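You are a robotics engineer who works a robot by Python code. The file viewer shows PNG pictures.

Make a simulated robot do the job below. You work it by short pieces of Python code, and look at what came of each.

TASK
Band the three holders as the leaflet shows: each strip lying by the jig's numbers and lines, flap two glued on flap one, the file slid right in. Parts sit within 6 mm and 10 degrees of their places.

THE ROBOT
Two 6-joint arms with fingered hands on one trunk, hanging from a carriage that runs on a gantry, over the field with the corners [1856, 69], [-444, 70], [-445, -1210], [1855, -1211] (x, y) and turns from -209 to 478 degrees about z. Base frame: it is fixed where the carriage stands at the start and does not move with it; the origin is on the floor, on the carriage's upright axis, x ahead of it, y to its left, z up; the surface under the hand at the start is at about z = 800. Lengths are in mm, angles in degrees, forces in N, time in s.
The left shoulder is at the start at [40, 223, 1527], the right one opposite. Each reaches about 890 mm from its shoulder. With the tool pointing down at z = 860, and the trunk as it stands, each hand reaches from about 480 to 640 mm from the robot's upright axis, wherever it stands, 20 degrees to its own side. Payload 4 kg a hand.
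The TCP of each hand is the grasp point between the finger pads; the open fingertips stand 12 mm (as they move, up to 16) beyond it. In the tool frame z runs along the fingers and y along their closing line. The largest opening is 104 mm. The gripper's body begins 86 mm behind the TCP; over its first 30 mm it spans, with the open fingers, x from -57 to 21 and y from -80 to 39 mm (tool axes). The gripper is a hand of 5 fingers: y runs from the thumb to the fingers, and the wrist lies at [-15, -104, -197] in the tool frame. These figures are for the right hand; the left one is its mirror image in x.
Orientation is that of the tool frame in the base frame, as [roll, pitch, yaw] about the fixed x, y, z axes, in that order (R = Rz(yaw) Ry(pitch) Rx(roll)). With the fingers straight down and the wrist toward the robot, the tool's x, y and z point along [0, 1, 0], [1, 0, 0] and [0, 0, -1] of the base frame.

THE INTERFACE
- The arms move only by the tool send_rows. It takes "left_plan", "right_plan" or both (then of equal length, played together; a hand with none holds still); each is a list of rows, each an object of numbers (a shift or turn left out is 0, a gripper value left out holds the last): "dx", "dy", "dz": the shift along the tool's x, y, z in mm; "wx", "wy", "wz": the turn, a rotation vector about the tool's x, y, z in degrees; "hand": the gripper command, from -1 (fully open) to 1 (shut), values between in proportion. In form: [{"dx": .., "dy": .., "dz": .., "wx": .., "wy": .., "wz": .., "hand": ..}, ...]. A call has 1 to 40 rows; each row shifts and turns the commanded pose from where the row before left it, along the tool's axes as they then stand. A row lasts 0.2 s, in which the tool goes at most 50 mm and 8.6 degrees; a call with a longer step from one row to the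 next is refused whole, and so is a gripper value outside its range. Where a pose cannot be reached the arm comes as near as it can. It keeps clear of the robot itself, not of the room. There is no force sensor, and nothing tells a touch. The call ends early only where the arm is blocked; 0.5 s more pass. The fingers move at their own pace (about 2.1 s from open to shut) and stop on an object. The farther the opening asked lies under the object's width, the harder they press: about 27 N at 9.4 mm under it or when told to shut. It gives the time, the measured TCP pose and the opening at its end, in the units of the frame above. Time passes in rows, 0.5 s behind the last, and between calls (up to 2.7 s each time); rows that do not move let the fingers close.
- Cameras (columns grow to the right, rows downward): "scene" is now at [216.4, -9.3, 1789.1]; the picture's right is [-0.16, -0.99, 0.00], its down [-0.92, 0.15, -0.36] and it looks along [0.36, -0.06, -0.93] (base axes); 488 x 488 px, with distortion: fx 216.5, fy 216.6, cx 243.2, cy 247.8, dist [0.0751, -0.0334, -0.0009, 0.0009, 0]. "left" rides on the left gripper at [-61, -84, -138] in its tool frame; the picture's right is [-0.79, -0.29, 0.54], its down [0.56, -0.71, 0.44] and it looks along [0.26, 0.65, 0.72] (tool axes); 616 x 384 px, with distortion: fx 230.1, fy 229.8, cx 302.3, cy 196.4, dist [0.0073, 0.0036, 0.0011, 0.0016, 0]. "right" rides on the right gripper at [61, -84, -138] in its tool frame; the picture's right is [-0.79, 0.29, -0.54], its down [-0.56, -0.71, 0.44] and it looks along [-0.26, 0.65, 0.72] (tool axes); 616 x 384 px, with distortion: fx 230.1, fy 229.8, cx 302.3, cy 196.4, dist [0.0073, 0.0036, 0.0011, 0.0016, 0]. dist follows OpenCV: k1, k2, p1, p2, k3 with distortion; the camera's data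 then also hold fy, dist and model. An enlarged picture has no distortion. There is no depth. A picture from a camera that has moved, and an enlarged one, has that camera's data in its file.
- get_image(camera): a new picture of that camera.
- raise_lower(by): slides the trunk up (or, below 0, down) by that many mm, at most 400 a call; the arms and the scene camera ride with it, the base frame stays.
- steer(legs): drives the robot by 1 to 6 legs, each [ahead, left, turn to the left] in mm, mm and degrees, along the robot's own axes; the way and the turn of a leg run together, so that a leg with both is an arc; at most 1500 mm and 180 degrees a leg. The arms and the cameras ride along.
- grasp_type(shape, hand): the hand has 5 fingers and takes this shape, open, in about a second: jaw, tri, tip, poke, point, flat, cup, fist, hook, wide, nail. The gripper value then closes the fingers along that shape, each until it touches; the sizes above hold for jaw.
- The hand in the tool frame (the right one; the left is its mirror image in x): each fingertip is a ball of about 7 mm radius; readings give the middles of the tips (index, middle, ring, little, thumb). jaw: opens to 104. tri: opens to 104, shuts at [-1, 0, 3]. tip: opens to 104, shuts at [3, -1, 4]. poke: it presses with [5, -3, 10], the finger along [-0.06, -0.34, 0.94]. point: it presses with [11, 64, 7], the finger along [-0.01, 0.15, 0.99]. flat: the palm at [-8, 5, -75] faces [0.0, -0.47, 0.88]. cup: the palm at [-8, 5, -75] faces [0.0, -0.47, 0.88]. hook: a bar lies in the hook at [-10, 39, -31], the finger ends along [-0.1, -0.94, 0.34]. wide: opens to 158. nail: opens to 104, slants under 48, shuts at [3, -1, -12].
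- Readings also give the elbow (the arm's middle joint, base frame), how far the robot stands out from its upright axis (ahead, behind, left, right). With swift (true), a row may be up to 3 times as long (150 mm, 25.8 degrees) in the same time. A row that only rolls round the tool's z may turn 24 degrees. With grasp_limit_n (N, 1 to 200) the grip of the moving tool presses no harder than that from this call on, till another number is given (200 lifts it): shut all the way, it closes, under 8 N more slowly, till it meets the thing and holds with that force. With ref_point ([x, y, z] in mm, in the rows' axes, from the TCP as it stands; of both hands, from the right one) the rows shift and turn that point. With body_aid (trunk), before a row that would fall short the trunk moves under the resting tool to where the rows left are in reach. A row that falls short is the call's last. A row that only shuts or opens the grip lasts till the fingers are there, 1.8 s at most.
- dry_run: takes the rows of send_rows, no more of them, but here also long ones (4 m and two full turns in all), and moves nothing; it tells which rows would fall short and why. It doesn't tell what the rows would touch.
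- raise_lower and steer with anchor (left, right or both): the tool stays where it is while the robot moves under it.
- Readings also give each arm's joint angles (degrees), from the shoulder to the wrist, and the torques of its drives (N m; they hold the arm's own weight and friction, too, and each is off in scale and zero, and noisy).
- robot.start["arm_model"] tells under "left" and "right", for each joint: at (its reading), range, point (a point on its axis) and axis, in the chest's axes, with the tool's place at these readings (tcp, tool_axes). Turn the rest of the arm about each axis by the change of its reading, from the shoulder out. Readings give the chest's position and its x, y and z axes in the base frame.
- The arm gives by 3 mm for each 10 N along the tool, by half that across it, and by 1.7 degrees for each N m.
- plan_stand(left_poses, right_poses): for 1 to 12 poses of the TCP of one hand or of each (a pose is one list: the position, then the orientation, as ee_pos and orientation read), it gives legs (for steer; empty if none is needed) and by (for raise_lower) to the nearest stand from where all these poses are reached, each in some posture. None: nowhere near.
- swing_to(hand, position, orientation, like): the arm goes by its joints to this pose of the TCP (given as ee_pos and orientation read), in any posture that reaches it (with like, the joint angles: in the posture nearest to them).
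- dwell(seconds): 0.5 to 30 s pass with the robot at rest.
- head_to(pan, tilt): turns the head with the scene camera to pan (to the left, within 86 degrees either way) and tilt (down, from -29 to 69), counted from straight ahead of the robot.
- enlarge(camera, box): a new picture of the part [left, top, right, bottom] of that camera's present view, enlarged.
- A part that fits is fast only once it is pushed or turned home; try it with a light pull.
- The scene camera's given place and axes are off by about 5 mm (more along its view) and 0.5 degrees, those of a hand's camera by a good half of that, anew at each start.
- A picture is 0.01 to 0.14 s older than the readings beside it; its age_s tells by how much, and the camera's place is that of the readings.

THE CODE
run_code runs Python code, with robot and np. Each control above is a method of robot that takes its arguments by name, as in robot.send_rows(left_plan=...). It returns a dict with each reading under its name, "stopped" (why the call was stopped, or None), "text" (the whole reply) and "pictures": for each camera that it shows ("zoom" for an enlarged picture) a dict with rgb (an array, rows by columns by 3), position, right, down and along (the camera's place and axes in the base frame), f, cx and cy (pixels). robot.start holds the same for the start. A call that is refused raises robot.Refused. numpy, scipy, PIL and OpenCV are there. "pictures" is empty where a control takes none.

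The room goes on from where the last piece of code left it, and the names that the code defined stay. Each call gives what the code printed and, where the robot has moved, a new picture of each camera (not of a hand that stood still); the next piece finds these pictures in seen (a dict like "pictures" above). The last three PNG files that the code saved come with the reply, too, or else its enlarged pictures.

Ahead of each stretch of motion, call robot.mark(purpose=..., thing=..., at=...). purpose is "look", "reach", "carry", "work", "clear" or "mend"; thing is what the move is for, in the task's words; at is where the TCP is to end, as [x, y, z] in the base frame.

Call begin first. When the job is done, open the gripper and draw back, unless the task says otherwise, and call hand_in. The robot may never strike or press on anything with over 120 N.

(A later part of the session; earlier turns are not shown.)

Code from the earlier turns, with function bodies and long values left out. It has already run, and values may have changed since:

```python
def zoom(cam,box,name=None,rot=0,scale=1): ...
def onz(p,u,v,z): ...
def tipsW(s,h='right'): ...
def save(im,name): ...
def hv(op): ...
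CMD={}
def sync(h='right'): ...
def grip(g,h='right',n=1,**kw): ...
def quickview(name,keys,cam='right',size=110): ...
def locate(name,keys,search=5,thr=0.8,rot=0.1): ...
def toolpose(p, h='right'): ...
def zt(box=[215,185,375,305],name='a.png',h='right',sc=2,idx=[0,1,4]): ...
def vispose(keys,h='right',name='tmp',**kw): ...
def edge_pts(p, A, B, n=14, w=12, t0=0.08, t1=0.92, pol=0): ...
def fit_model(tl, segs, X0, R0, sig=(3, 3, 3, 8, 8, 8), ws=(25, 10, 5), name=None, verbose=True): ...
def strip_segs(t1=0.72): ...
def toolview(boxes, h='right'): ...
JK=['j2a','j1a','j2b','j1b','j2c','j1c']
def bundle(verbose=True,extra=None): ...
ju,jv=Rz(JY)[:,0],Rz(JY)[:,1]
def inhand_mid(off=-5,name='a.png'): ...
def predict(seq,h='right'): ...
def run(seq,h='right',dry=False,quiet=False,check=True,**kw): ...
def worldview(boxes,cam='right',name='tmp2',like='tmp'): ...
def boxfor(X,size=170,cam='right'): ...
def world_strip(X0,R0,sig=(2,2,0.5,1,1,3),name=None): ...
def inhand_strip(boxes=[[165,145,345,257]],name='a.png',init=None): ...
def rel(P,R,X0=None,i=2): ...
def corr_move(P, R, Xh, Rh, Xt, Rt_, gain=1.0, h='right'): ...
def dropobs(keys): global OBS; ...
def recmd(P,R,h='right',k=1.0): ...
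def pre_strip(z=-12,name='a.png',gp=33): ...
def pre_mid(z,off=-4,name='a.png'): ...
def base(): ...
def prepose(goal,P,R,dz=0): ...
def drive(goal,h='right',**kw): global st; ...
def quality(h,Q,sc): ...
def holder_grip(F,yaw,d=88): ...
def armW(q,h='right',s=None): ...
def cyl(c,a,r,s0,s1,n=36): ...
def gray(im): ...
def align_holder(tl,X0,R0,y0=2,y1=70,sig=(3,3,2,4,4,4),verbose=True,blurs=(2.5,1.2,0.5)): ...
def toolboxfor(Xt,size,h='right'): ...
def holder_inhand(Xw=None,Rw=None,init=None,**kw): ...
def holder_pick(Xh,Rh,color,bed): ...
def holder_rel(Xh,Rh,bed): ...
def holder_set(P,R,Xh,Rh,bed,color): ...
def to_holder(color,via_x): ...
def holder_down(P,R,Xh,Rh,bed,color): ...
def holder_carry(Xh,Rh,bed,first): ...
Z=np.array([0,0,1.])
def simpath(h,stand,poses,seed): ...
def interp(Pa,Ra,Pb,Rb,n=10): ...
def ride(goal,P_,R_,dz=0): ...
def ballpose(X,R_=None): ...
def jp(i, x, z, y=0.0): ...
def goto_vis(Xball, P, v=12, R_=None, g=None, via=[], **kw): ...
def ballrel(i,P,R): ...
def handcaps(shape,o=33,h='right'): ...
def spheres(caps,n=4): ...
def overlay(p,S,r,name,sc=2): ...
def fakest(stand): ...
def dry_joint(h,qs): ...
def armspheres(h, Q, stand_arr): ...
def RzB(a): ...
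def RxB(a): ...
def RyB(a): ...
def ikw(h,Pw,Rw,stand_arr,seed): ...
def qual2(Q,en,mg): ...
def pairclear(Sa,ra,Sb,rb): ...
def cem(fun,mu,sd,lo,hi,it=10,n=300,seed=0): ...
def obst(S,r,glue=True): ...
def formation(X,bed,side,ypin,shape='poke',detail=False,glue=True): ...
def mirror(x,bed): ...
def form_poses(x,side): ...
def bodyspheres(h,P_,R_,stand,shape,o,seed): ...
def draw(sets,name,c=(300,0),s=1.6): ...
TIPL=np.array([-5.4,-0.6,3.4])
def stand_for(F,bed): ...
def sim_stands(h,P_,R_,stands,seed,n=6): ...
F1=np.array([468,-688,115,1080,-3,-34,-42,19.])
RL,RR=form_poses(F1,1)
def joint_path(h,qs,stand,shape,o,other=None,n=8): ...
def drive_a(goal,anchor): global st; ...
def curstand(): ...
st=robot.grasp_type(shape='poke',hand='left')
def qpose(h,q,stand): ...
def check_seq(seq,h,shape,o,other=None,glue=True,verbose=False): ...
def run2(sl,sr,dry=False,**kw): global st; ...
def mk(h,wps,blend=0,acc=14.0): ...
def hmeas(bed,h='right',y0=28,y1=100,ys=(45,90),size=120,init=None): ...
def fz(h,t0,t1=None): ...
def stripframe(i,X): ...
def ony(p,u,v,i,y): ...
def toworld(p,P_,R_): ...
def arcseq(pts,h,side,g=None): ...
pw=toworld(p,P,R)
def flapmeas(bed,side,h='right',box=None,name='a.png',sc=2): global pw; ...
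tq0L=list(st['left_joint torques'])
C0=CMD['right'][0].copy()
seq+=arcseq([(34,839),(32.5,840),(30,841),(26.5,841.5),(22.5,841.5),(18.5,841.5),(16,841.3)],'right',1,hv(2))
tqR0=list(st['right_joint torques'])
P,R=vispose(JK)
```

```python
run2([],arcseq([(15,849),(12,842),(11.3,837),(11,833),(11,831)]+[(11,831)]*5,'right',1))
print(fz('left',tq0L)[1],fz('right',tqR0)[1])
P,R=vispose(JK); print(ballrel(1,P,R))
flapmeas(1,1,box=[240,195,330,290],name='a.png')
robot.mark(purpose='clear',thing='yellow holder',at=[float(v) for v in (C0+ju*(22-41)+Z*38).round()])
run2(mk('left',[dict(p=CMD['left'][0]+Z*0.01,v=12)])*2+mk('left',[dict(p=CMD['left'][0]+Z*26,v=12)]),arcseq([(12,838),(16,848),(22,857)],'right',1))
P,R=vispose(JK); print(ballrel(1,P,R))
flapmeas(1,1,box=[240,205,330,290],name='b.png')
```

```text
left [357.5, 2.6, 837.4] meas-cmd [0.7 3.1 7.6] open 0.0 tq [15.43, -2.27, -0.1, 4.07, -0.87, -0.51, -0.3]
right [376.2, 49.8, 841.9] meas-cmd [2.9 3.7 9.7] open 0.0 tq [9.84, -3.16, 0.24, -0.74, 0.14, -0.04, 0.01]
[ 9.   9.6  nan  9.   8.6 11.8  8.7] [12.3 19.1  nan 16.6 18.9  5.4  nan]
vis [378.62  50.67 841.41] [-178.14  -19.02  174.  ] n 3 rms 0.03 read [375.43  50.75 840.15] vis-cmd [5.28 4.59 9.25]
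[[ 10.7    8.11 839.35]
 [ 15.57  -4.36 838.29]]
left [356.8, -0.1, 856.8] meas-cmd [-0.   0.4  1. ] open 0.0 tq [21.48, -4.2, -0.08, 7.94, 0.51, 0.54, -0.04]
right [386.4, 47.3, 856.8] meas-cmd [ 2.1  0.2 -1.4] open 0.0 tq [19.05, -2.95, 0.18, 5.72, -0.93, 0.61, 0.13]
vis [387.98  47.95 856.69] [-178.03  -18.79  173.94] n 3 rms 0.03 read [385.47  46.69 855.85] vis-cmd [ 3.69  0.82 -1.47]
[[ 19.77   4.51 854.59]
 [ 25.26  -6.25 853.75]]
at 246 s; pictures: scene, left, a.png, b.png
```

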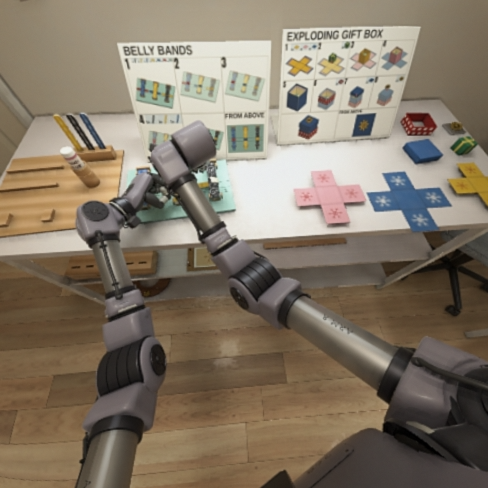

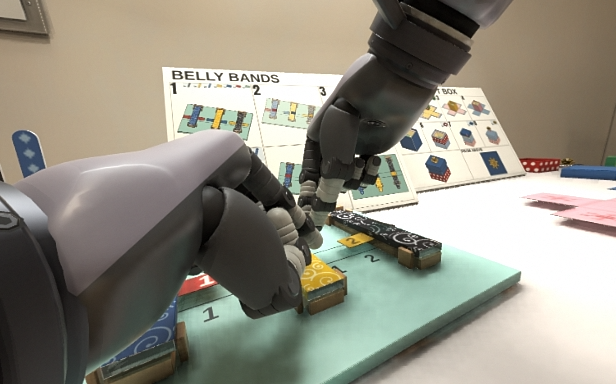

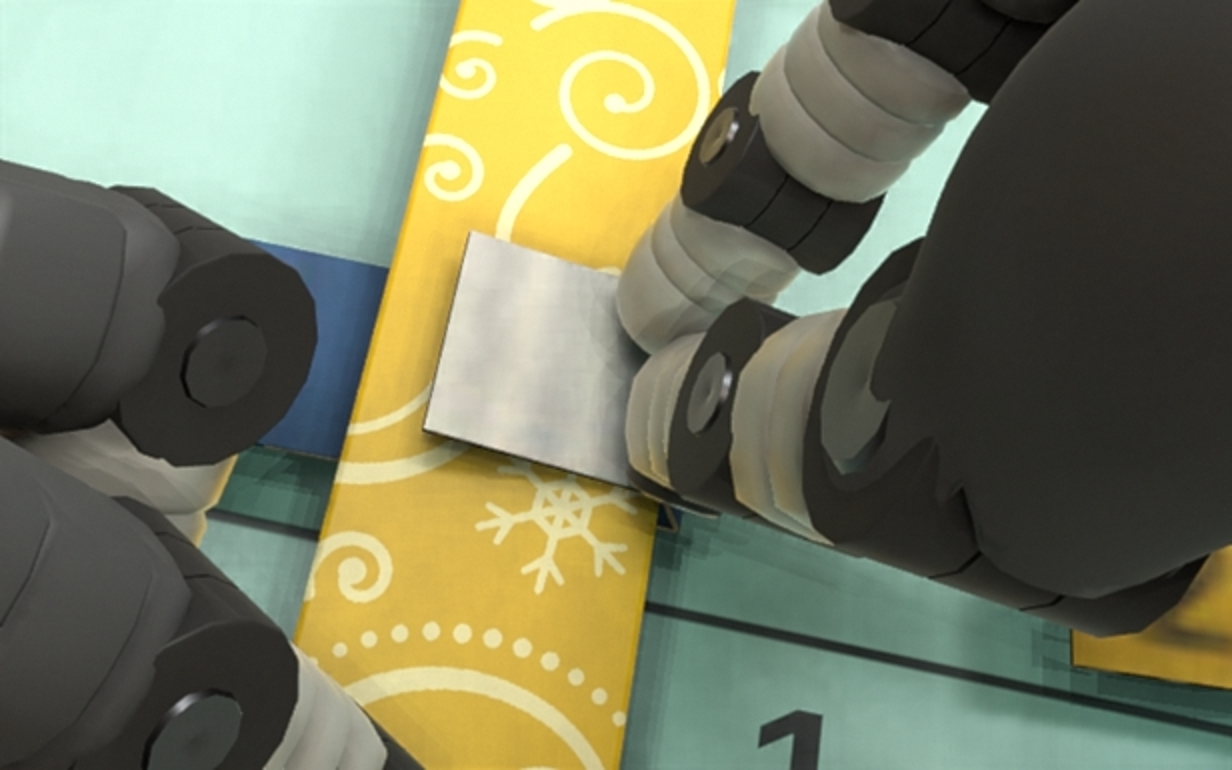

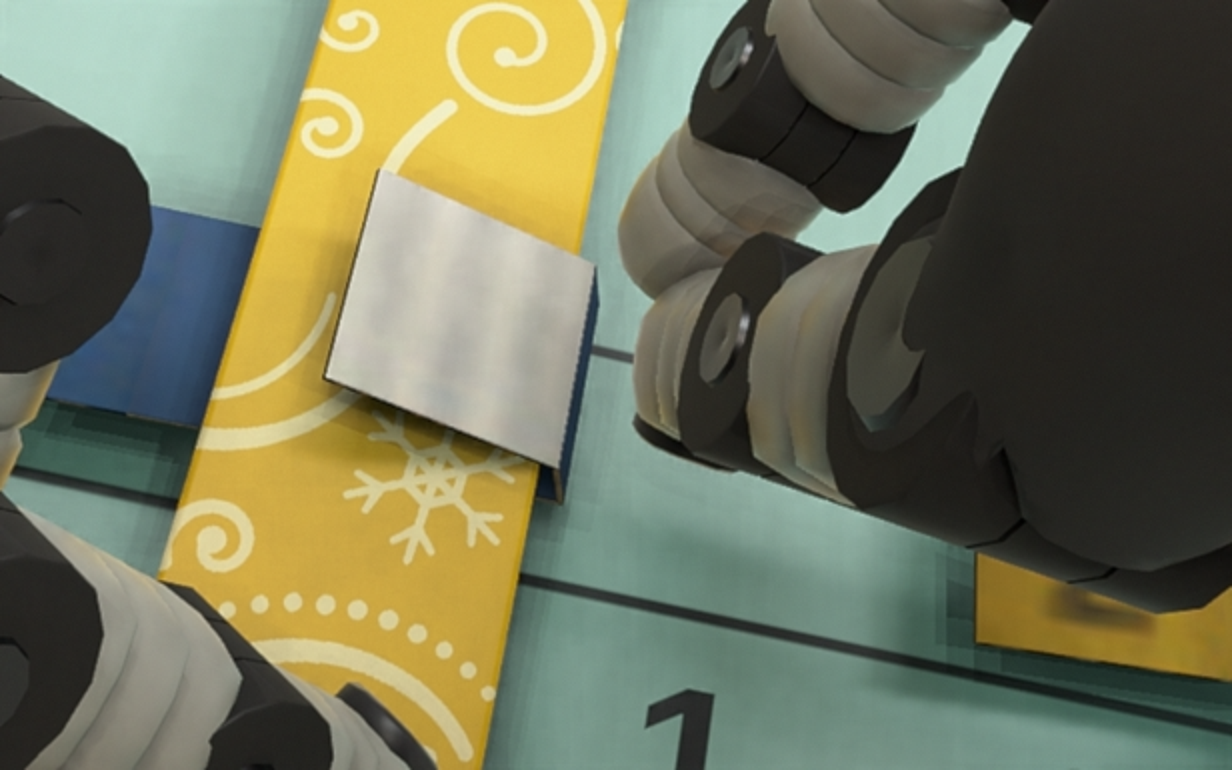

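```python
S0=stand_for(F1,0); S0[0]-=2
robot.mark(purpose='reach',thing='flap one of the red strip',at=[float(v) for v in ballpose(jp(0,38,842,1.2),RR).round()])
drive(tuple(S0[:3]))
print(curstand(),CMD['right'][0],CMD['left'][0])
tR=ballpose(jp(0,37.5,840,0),RR); tL=jp(0,-2,848,-46)-RL@TIPL
run2(mk('left',[dict(p=tL,R=RL,v=8)]),mk('right',[dict(p=tR+Z*8,R=RR,v=10,g=hv(27.5)),dict(p=tR,v=8)],4),grasp_limit_n=2.2)
P,R=vispose(JK); print(ballrel(0,P,R))
hm=hmeas(0,y0=30,y1=70,ys=(45,70),size=100)
flapmeas(0,1,box=[150,150,390,330],name='a.png')
```

```text
base [ 469.6 -688.1  114.9] None
[ 467.8 -687.1  114.9 1081.7] [279.1  38.7 857.4] [250.6  -9.7 857.6]
left [247.6, -11.2, 846.4] meas-cmd [-0.6 -1.3 -1. ] open 0.0 tq [20.96, -4.65, -0.12, 7.95, 0.45, 0.52, 0.0]
right [293.6, 38.0, 841.5] meas-cmd [-0.4 -0.5 -0.7] open 27.6 tq [19.13, -3.1, 0.38, 5.53, -1.01, 0.59, 0.19]
vis [296.34  37.99 840.96] [-178.05  -18.67  174.32] n 3 rms 0.03 read [293.55  36.91 841.29] vis-cmd [ 2.32 -0.52 -1.28]
[[ 40.6   19.95 838.42]
 [ 40.22 -21.36 839.32]]
holder [ 24.47 -68.39  23.63] [177.9   17.85 167.91] ncc 0.96
 holder by reading: front [-0.5  1.6 -0.6] eul [-0.01  0.83  1.26] | balls rel. holder [[40.0, 18.6, 839.8], [39.9, -22.7, 840.6]]
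at 249 s; pictures: scene, right, left, a.png
```

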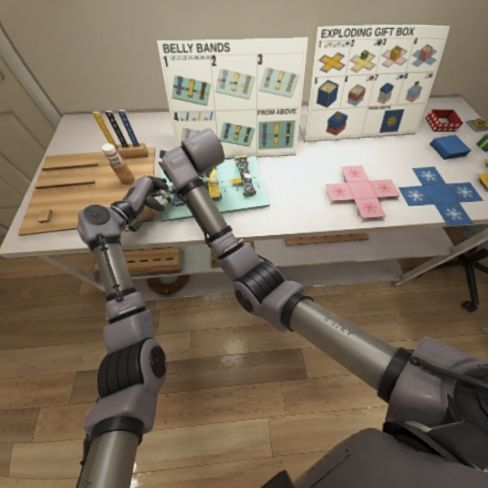

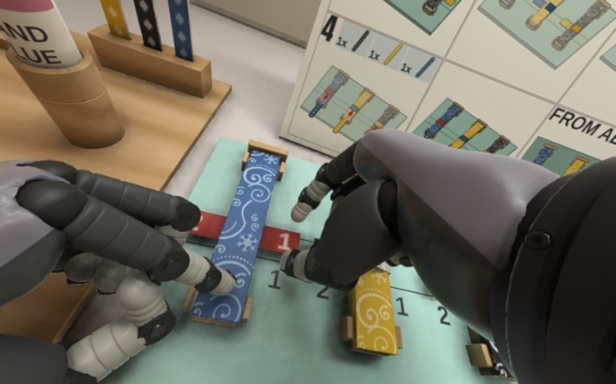

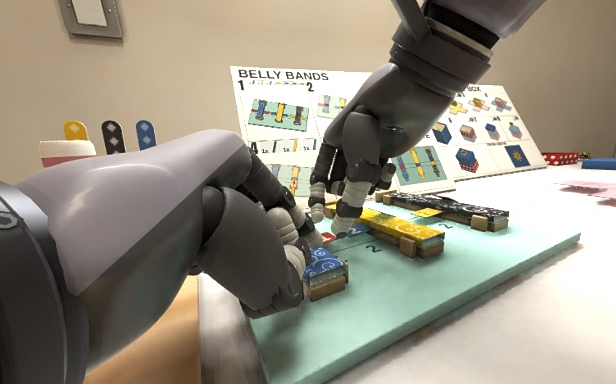

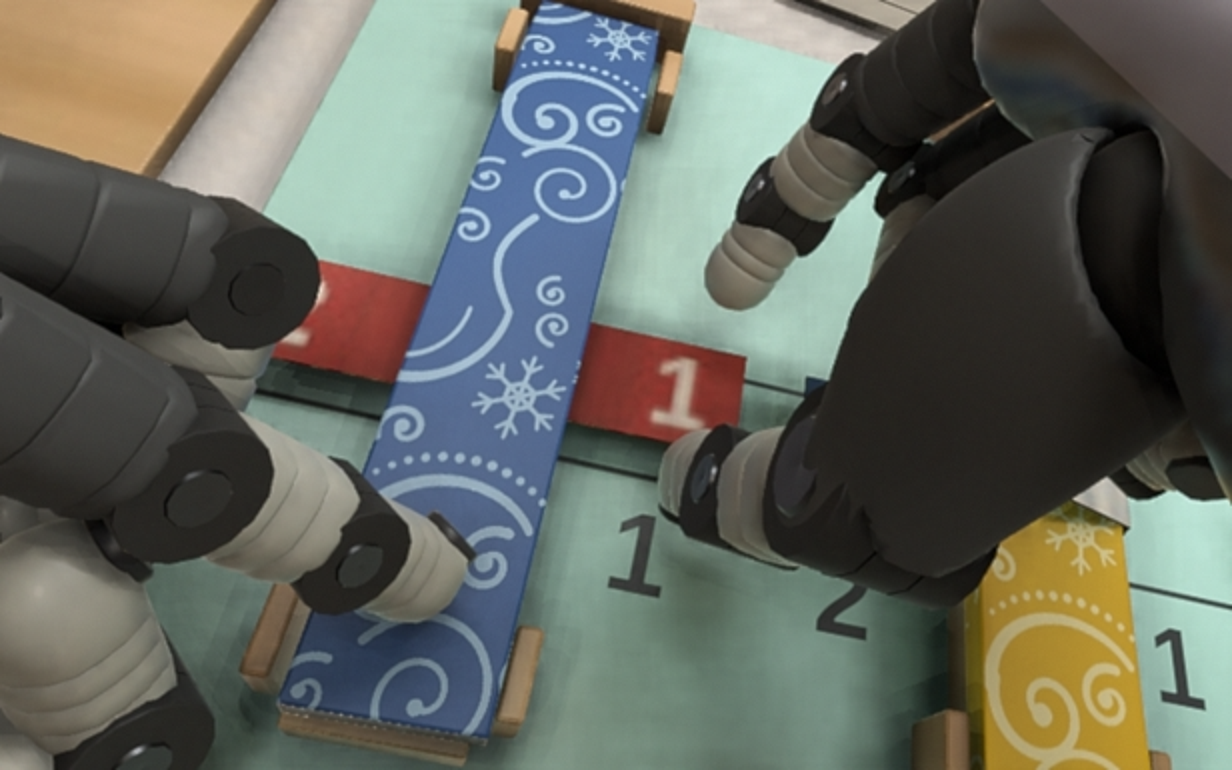

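```python
print([stripframe(0,onz(pw,u/2,v/2,822.6)).round(1).tolist() for u,v in ((745,357),(592,323),(668,441),(570,422),(430,287),(393,381))])
tq0L=list(st['left_joint torques'])
bm=ballrel(0,P,R).mean(0); print(bm)
C0=CMD['right'][0]+ju*(41-bm[0])+jv*(1.2-bm[1])+Z*(821-bm[2]); B0=np.array([41,821.])
pin=jp(0,-1.5,832.5,-45)-RL@TIPL; print(pin,C0)
robot.mark(purpose='work',thing='flap one of the red strip',at=[float(v) for v in C0.round()])
run2(mk('left',[dict(p=pin+Z*8,v=8),dict(p=pin,v=3)]),mk('right',[dict(p=C0+Z*10,v=8),dict(p=C0+Z*3,v=6),dict(p=C0-Z*0.3,v=3)]))
print(fz('left',tq0L)[1]); print(tipsW(st)[[0,4]])
Pc,Rc=CMD['right']
run2([],[(Pc+Z*0.4,Rc,hv(14)),(Pc+Z*0.8,Rc,hv(14))],grasp_limit_n=2.2)
print(fz('left',tq0L)[1],st['right_fingertips'][0],st['right_fingertips'][4]); print(tipsW(st)[[0,4]])
zt(box=[190,160,370,300],name='a.png')
zoom('left',[280,190,380,270],'b.png',scale=2)
```

```text
[[47.5, 11.7, 822.6], [16.0, 11.0, 822.6], [35.3, -9.3, 822.6], [16.8, -10.0, 822.6], [-15.7, 10.3, 822.6], [-15.8, -10.0, 822.6]]
[ 40.41  -0.71 838.87]
[248.63  -8.82 831.93] [294.43  40.46 824.37]
left [247.9, -10.0, 832.5] meas-cmd [-0.7 -1.2  0.6] open 0.0 tq [18.74, -2.99, -0.1, 6.67, -0.08, 0.16, -0.2]
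right [294.7, 40.8, 824.5] meas-cmd [0.3 0.3 0.4] open 29.1 tq [18.21, -2.72, 0.45, 5.48, -0.95, 0.7, 0.17]
[3.3 8.  nan 3.  3.4 3.9 6.6]
[[288.88  61.19 821.98]
 [291.18  18.72 821.85]]
left [248.0, -9.6, 832.9] meas-cmd [-0.6 -0.8  1. ] open 0.0 tq [18.64, -3.21, -0.06, 6.44, -0.17, 0.09, -0.15]
right [294.9, 40.5, 825.0] meas-cmd [0.5 0.  0.1] open 20.5 tq [19.02, -3.55, 0.42, 5.59, -0.91, 0.62, 0.14]
[3.5 6.9 nan 3.5 3.9 4.7 nan] [6.6, 15.9, 3.4] [0.0, -17.2, 3.7]
[[288.91  56.92 823.4 ]
 [292.27  23.36 822.04]]
at 251 s; pictures: scene, right, left, a.png, b.png
```

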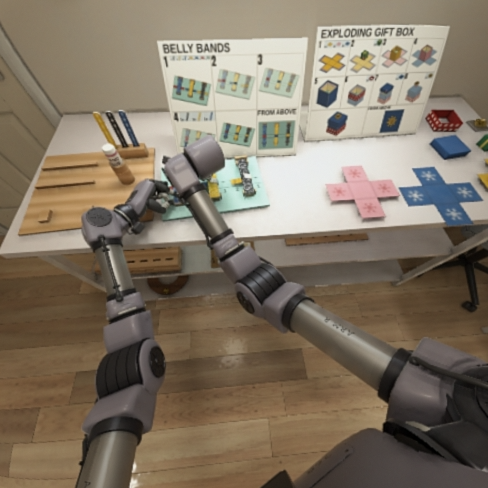

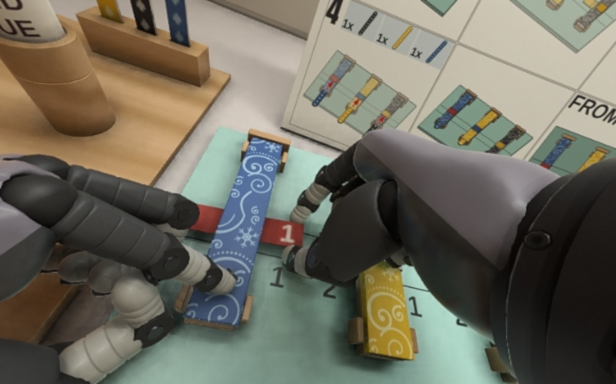

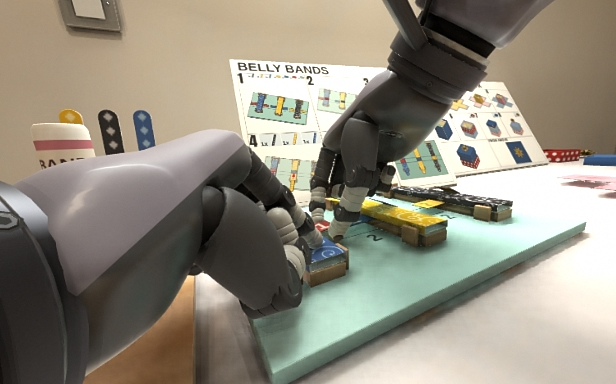

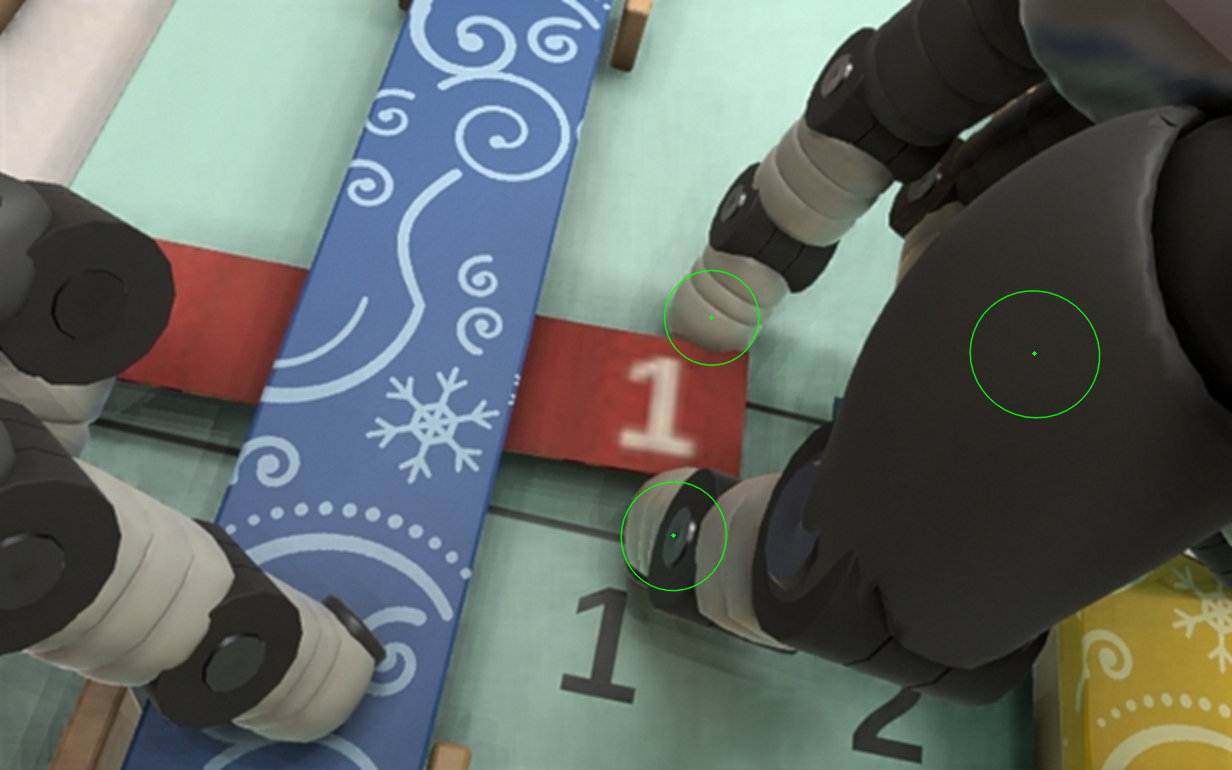

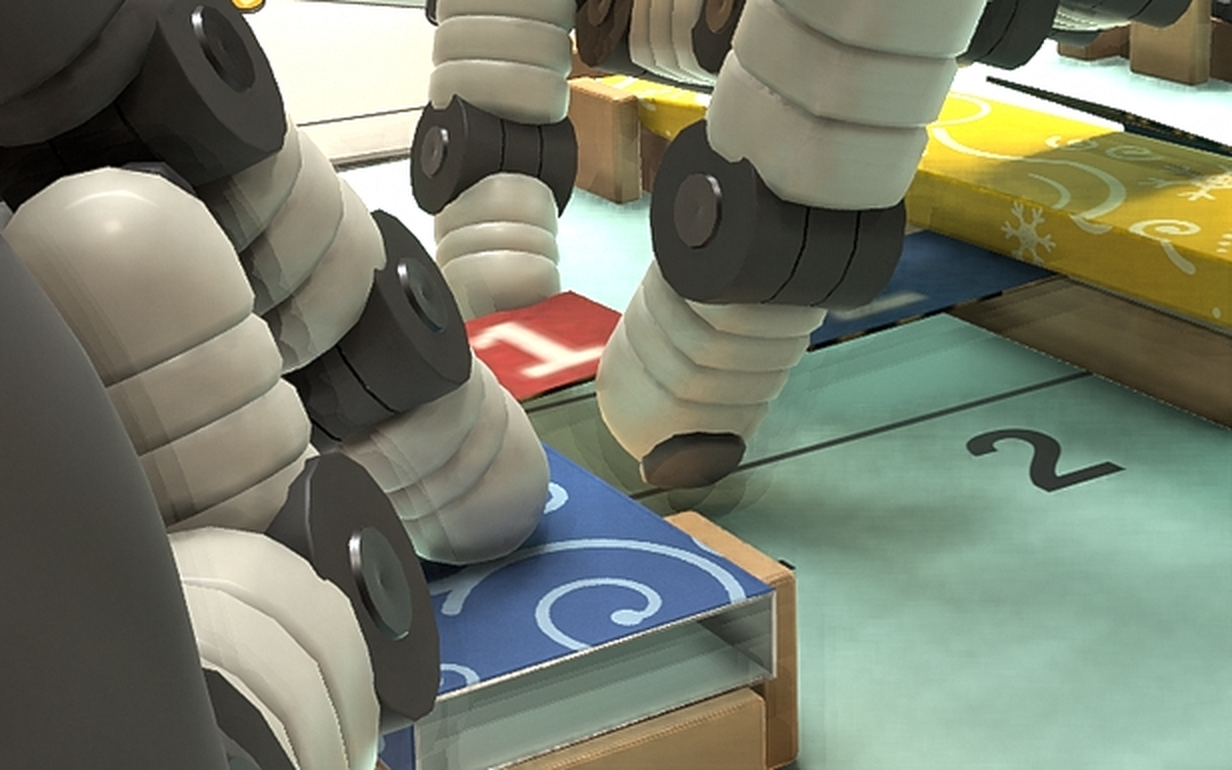

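```python
Pc,Rc=CMD['right']
run2(mk('left',[dict(p=CMD['left'][0]-Z*2.2,v=3)]),[(Pc,Rc,hv(26)),(Pc-Z*1.5,Rc,hv(26)),(Pc-Z*2.6,Rc,hv(26)),(Pc-Z*2.2,Rc,hv(14)),(Pc-Z*2.2,Rc,hv(14))],grasp_limit_n=2.2)
print(fz('left',tq0L)[1],st['right_fingertips'][0],st['right_fingertips'][4]); print(tipsW(st)[[0,4]])
zt(box=[190,160,370,300],name='a.png')
zoom('left',[280,190,380,270],'b.png',scale=2)
```

```text
left [248.7, -9.4, 833.6] meas-cmd [ 0.1 -0.6  3.9] open 0.0 tq [17.15, -3.11, -0.15, 4.78, -0.6, -0.26, -0.2]
right [294.0, 39.6, 823.5] meas-cmd [-0.4 -0.9  0.8] open 20.5 tq [18.28, -3.07, 0.18, 5.9, -1.04, 0.7, 0.11]
[5.7 7.4 nan 7.4 6.6 8.5 6.4] [6.6, 15.9, 3.4] [0.0, -17.2, 3.7]
[[288.01  56.02 821.9 ]
 [291.37  22.46 820.54]]
at 253 s; pictures: scene, a.png, b.png
```

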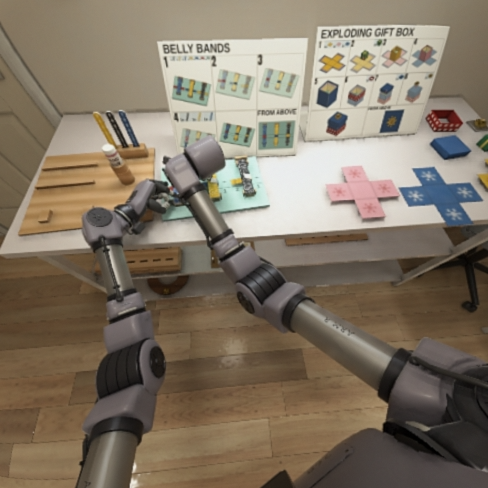

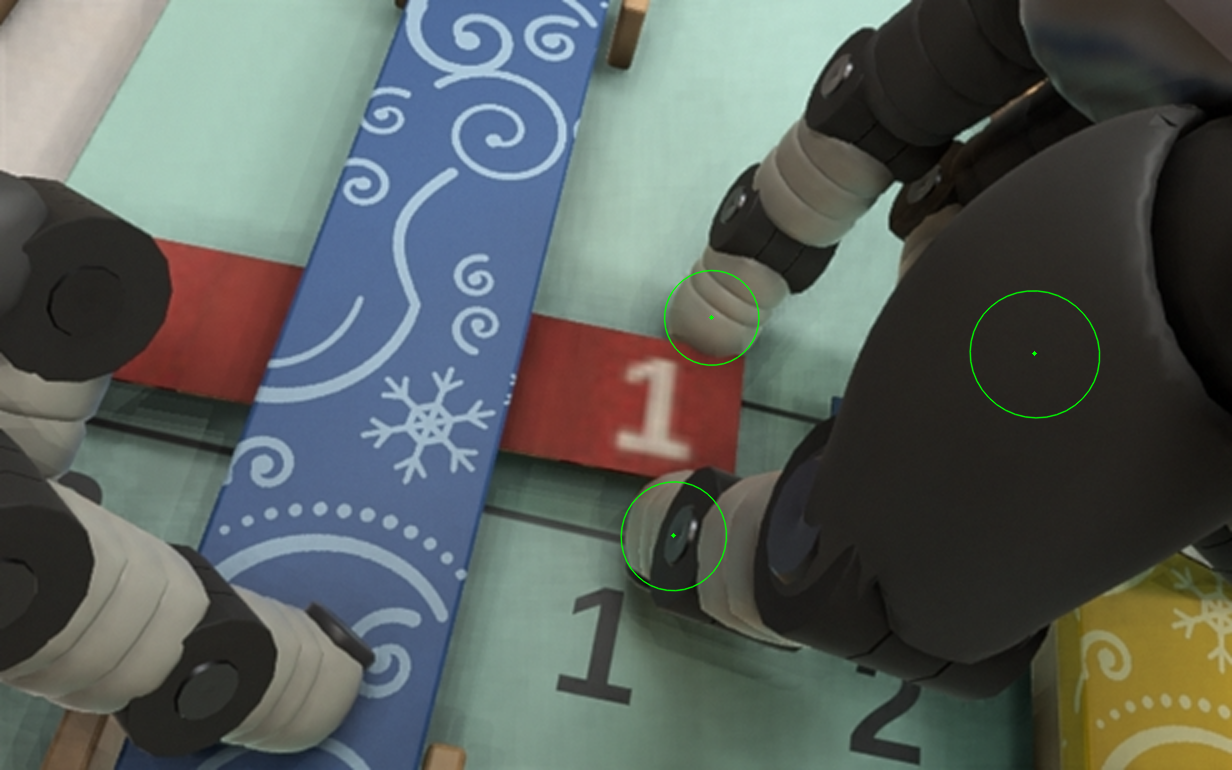

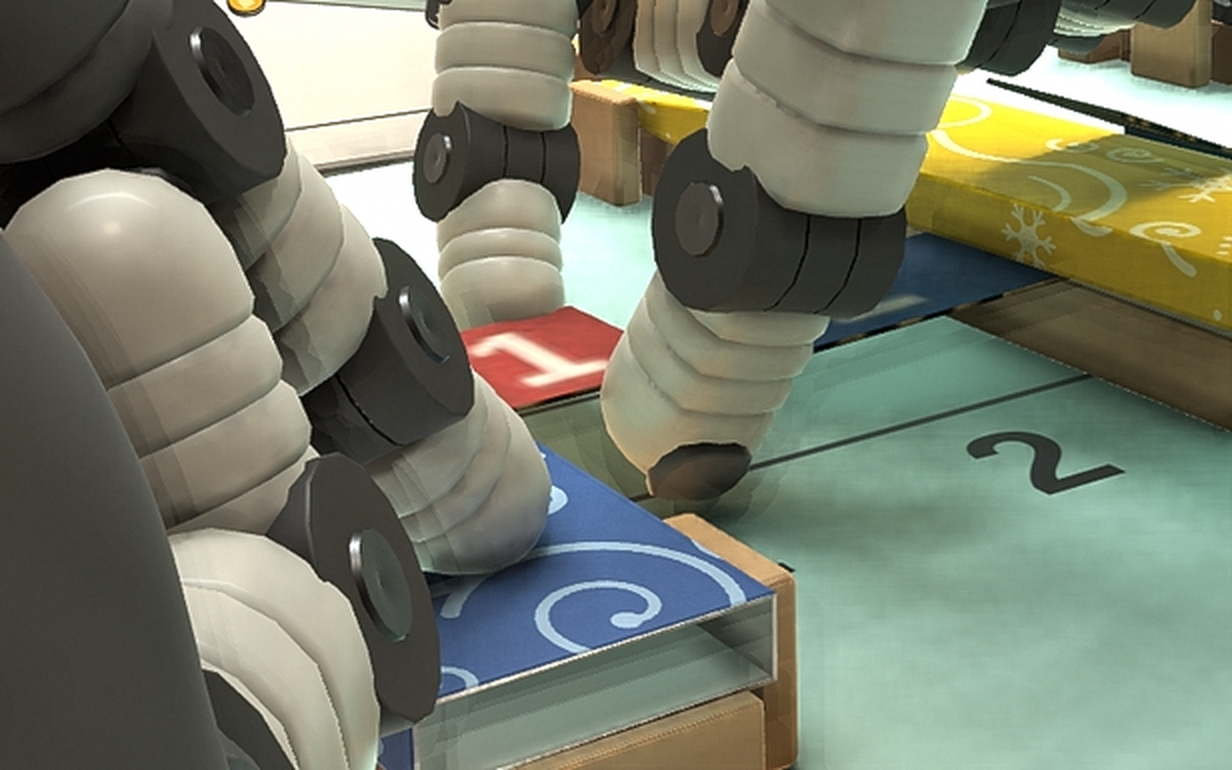

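```python
Pc,Rc=CMD['right']
P,R=vispose(JK); print(ballrel(0,P,R))
run2([],[(Pc,Rc,hv(27.5)),(Pc-Z*1.5-ju*0.8,Rc,hv(27.5)),(Pc-Z*2.2-ju*1.2,Rc,hv(27.5))])
P,R=vispose(JK); print(ballrel(0,P,R))
zt(box=[190,160,370,300],name='a.png')
zoom('left',[280,190,380,270],'b.png',scale=2)
```

```text
vis [296.98  41.52 823.46] [-178.07  -18.73  174.32] n 2 rms 0.01 read [293.53  40.84 822.7 ] vis-cmd [2.55 1.06 0.79]
[[ 41.01  19.47 821.86]
 [ 41.02 -14.25 820.51]]
left [248.9, -9.2, 833.6] meas-cmd [ 0.3 -0.4  3.9] open 0.0 tq [17.13, -2.94, -0.02, 5.5, -0.47, -0.22, -0.23]
right [293.4, 41.8, 824.3] meas-cmd [0.2 1.5 3.8] open 27.3 tq [16.84, -3.1, 0.07, 4.02, -0.52, 0.28, 0.1]
vis [296.29  42.06 823.15] [-178.06  -18.74  174.34] n 2 rms 0.00 read [292.68  41.05 822.69] vis-cmd [3.06 1.72 2.69]
[[ 39.69  23.04 821.02]
 [ 39.78 -17.29 820.51]]
at 255 s; pictures: scene, right, a.png, b.png
```

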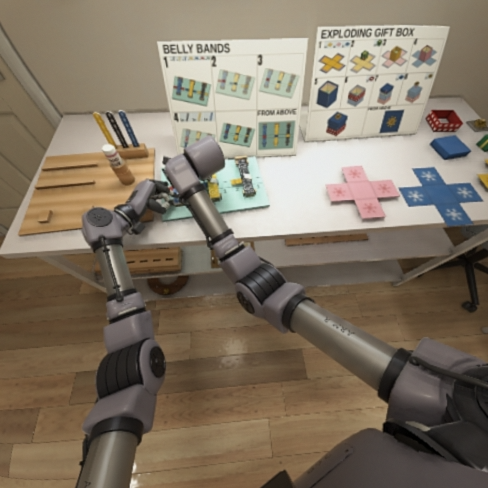

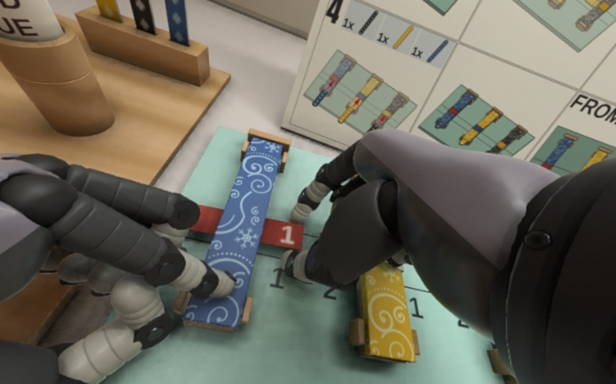

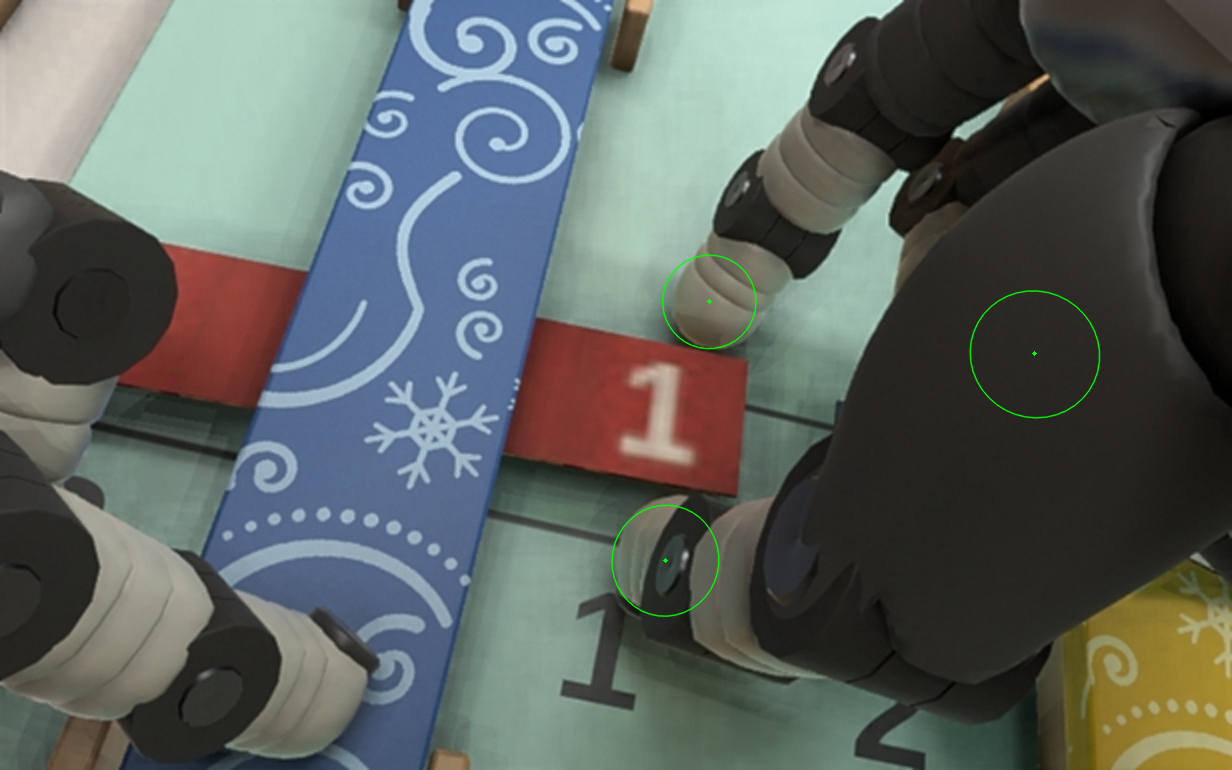

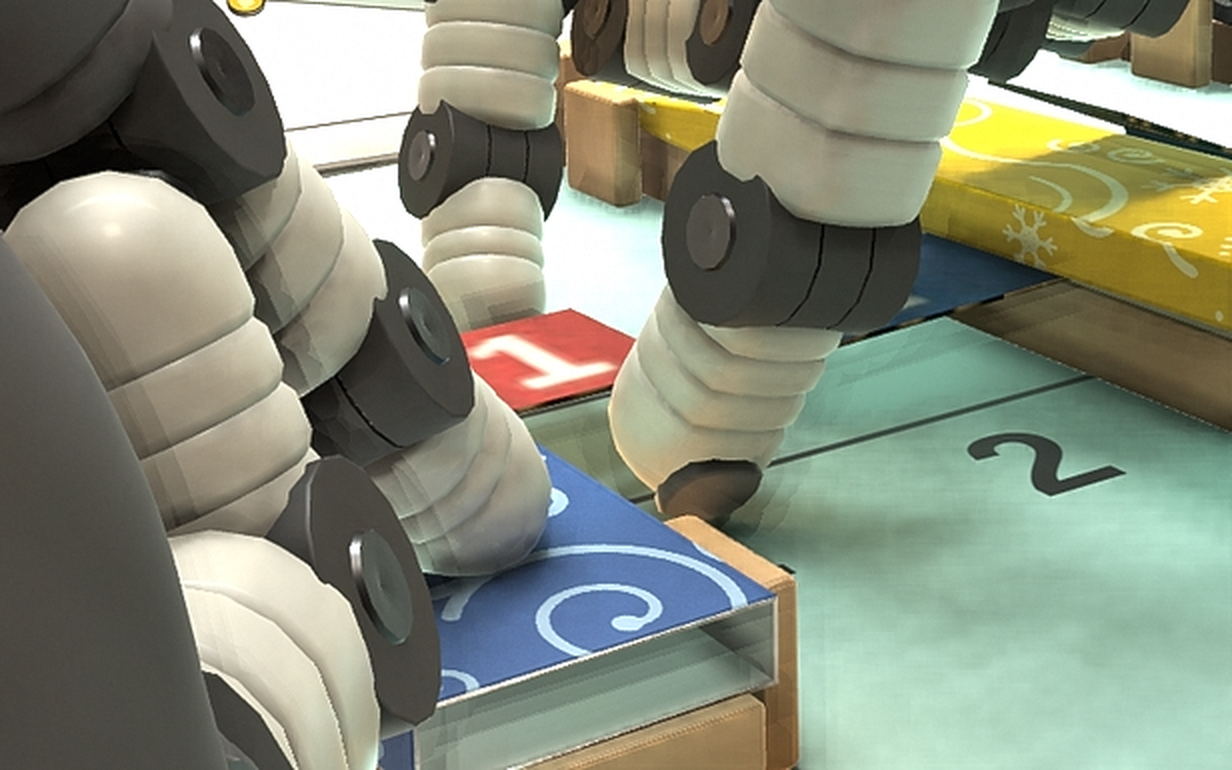

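```python
Pc,Rc=CMD['right']
C0=Pc+Z*2.4-jv*0.8; B0=np.array([39.7,821.0])
run2([],[(C0-Z*0.6,Rc,hv(27.5)),(C0,Rc,hv(14)),(C0,Rc,hv(14))],grasp_limit_n=2.2)
print(st['right_opening'])
if st['right_opening']<23:
    run2([],arcseq([(39.7,824),(39.2,828),(38,832),(36,835.5),(33.7,838.5)],'right',1))
print(fz('left',tq0L)[1],st['right_fingertips'][0],st['right_fingertips'][4])
P,R=vispose(JK); print(ballrel(0,P,R))
zt(box=[190,160,370,300],name='a.png')
zoom('left',[280,190,380,270],'b.png',scale=2)
```

```text
left [248.6, -9.7, 833.4] meas-cmd [-0.  -0.9  3.7] open 0.0 tq [17.16, -3.12, -0.03, 5.35, -0.43, -0.08, -0.23]
right [292.0, 40.1, 824.4] meas-cmd [-1.3  0.5  1.5] open 18.4 tq [17.35, -3.29, 0.35, 5.08, -0.92, 0.34, 0.06]
18.4
left [248.9, -9.5, 833.1] meas-cmd [ 0.3 -0.7  3.4] open 0.0 tq [17.55, -3.13, 0.0, 5.84, -0.21, 0.06, -0.22]
right [285.6, 38.2, 841.5] meas-cmd [-1.7 -0.8  1.1] open 17.9 tq [19.45, -3.55, 0.31, 5.34, -0.83, 0.66, 0.17]
[5.1 7.3 nan 4.9 4.1 5.  7.2] [7.0, 14.5, 5.2] [0.2, -18.1, 2.5]
vis [287.84  39.2  841.07] [-177.94  -18.78  174.24] n 4 rms 0.03 read [284.76  38.77 839.33] vis-cmd [0.5  0.21 0.71]
[[ 30.49  16.78 837.91]
 [ 31.72 -16.58 839.39]]
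at 258 s; pictures: scene, right, a.png, b.png
```

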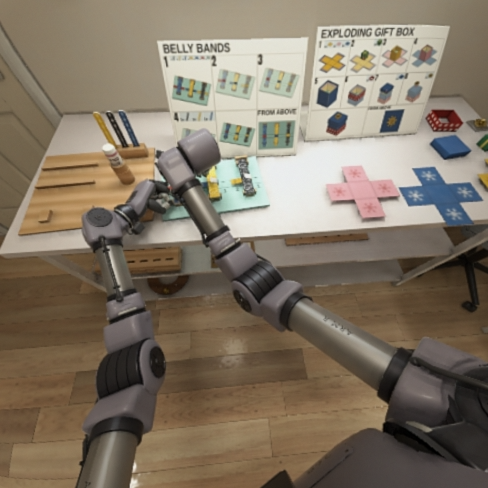

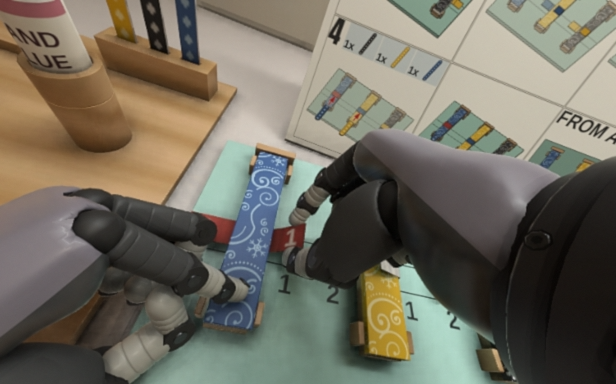

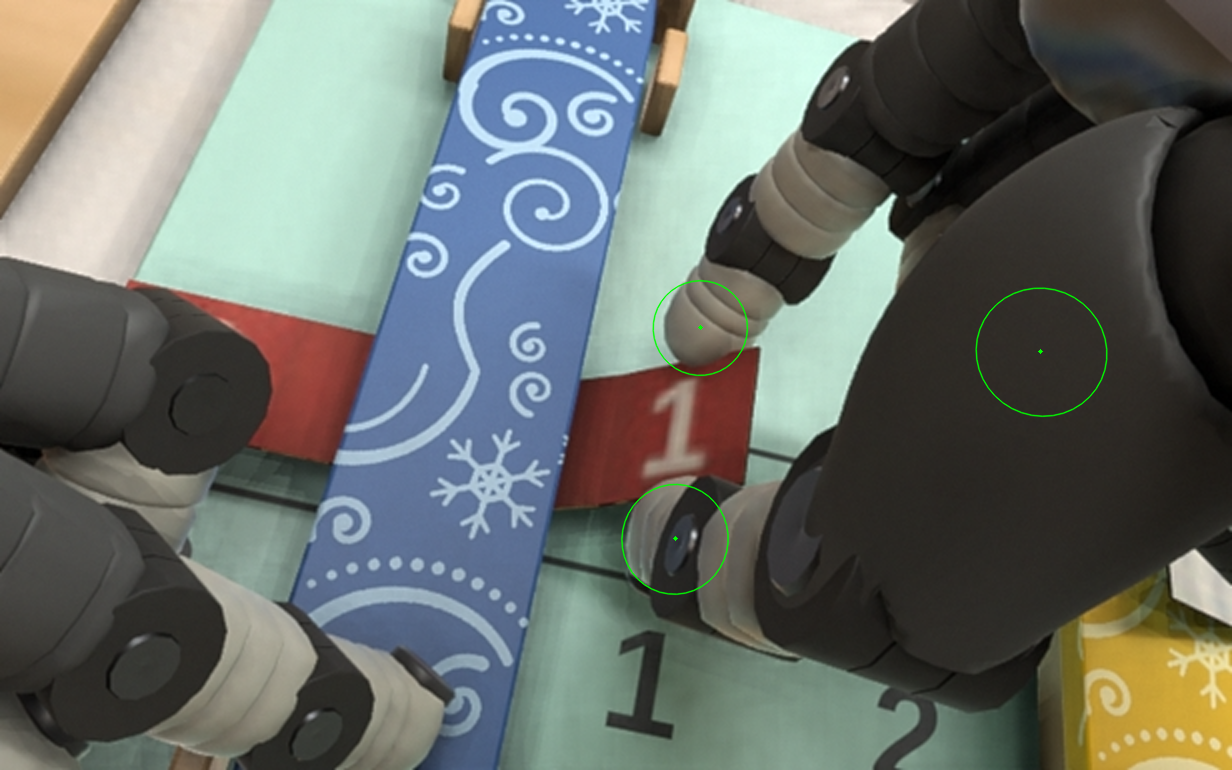

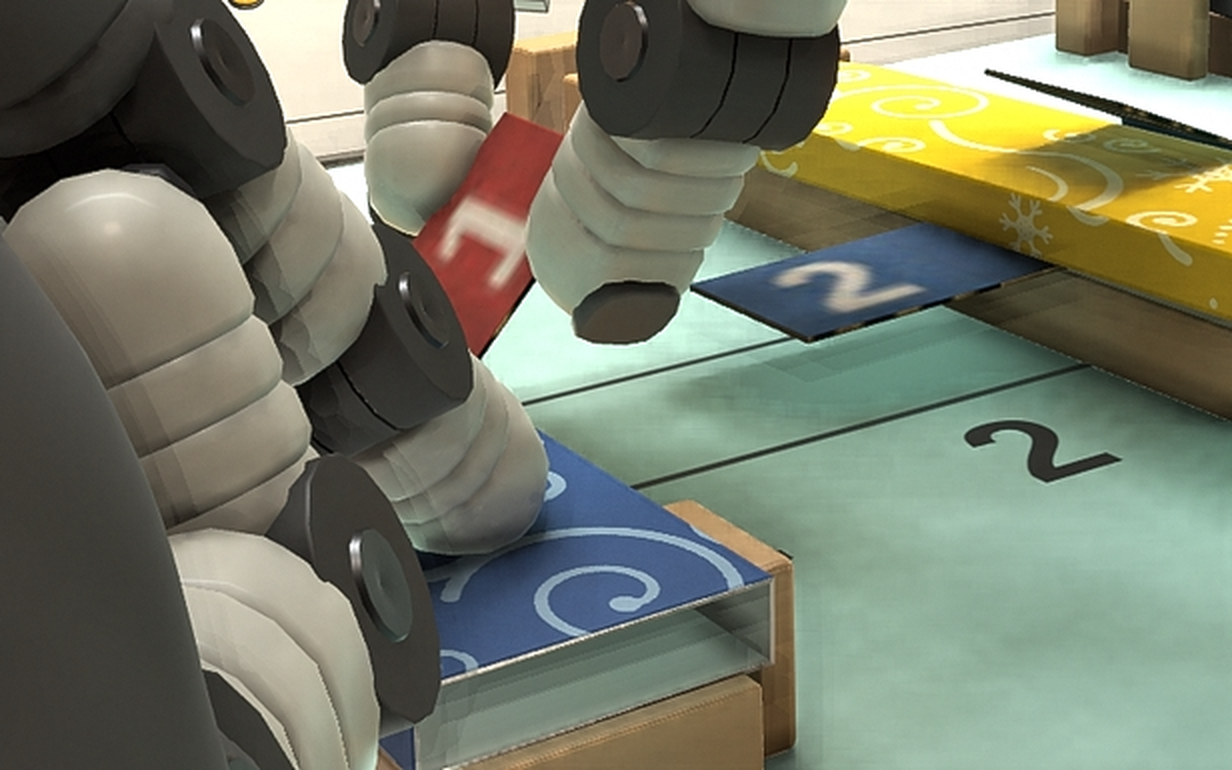

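```python
C0=CMD['right'][0].copy(); B0=np.array([31.1,838.6])
run2([],arcseq([(28.5,841),(25,843),(22,844)],'right',1)+arcseq([(22,844),(27,840),(33,833),(37,827),(38.5,823.5)],'right',1,hv(28)))
P,R=vispose(JK); print(ballrel(0,P,R))
zt(box=[190,160,370,300],name='a.png')
zoom('left',[280,190,380,270],'b.png',scale=2)
```

```text
left [248.5, -10.0, 832.6] meas-cmd [-0.1 -1.2  2.9] open 0.0 tq [18.47, -4.02, 0.09, 5.65, -0.17, 0.25, -0.21]
right [294.3, 39.2, 825.7] meas-cmd [-0.4 -0.5  0.4] open 27.9 tq [19.03, -2.87, 0.11, 5.43, -0.92, 0.6, 0.1]
vis [294.78  39.72 826.6 ] [-178.03  -18.7   174.41] n 1 rms 0.00 read [292.16  39.7  824.77] vis-cmd [0.08 0.04 1.33]
[[ 38.15  23.22 823.71]
 [ 38.41 -20.74 824.66]]
at 260 s; pictures: scene, right, a.png, b.png
```

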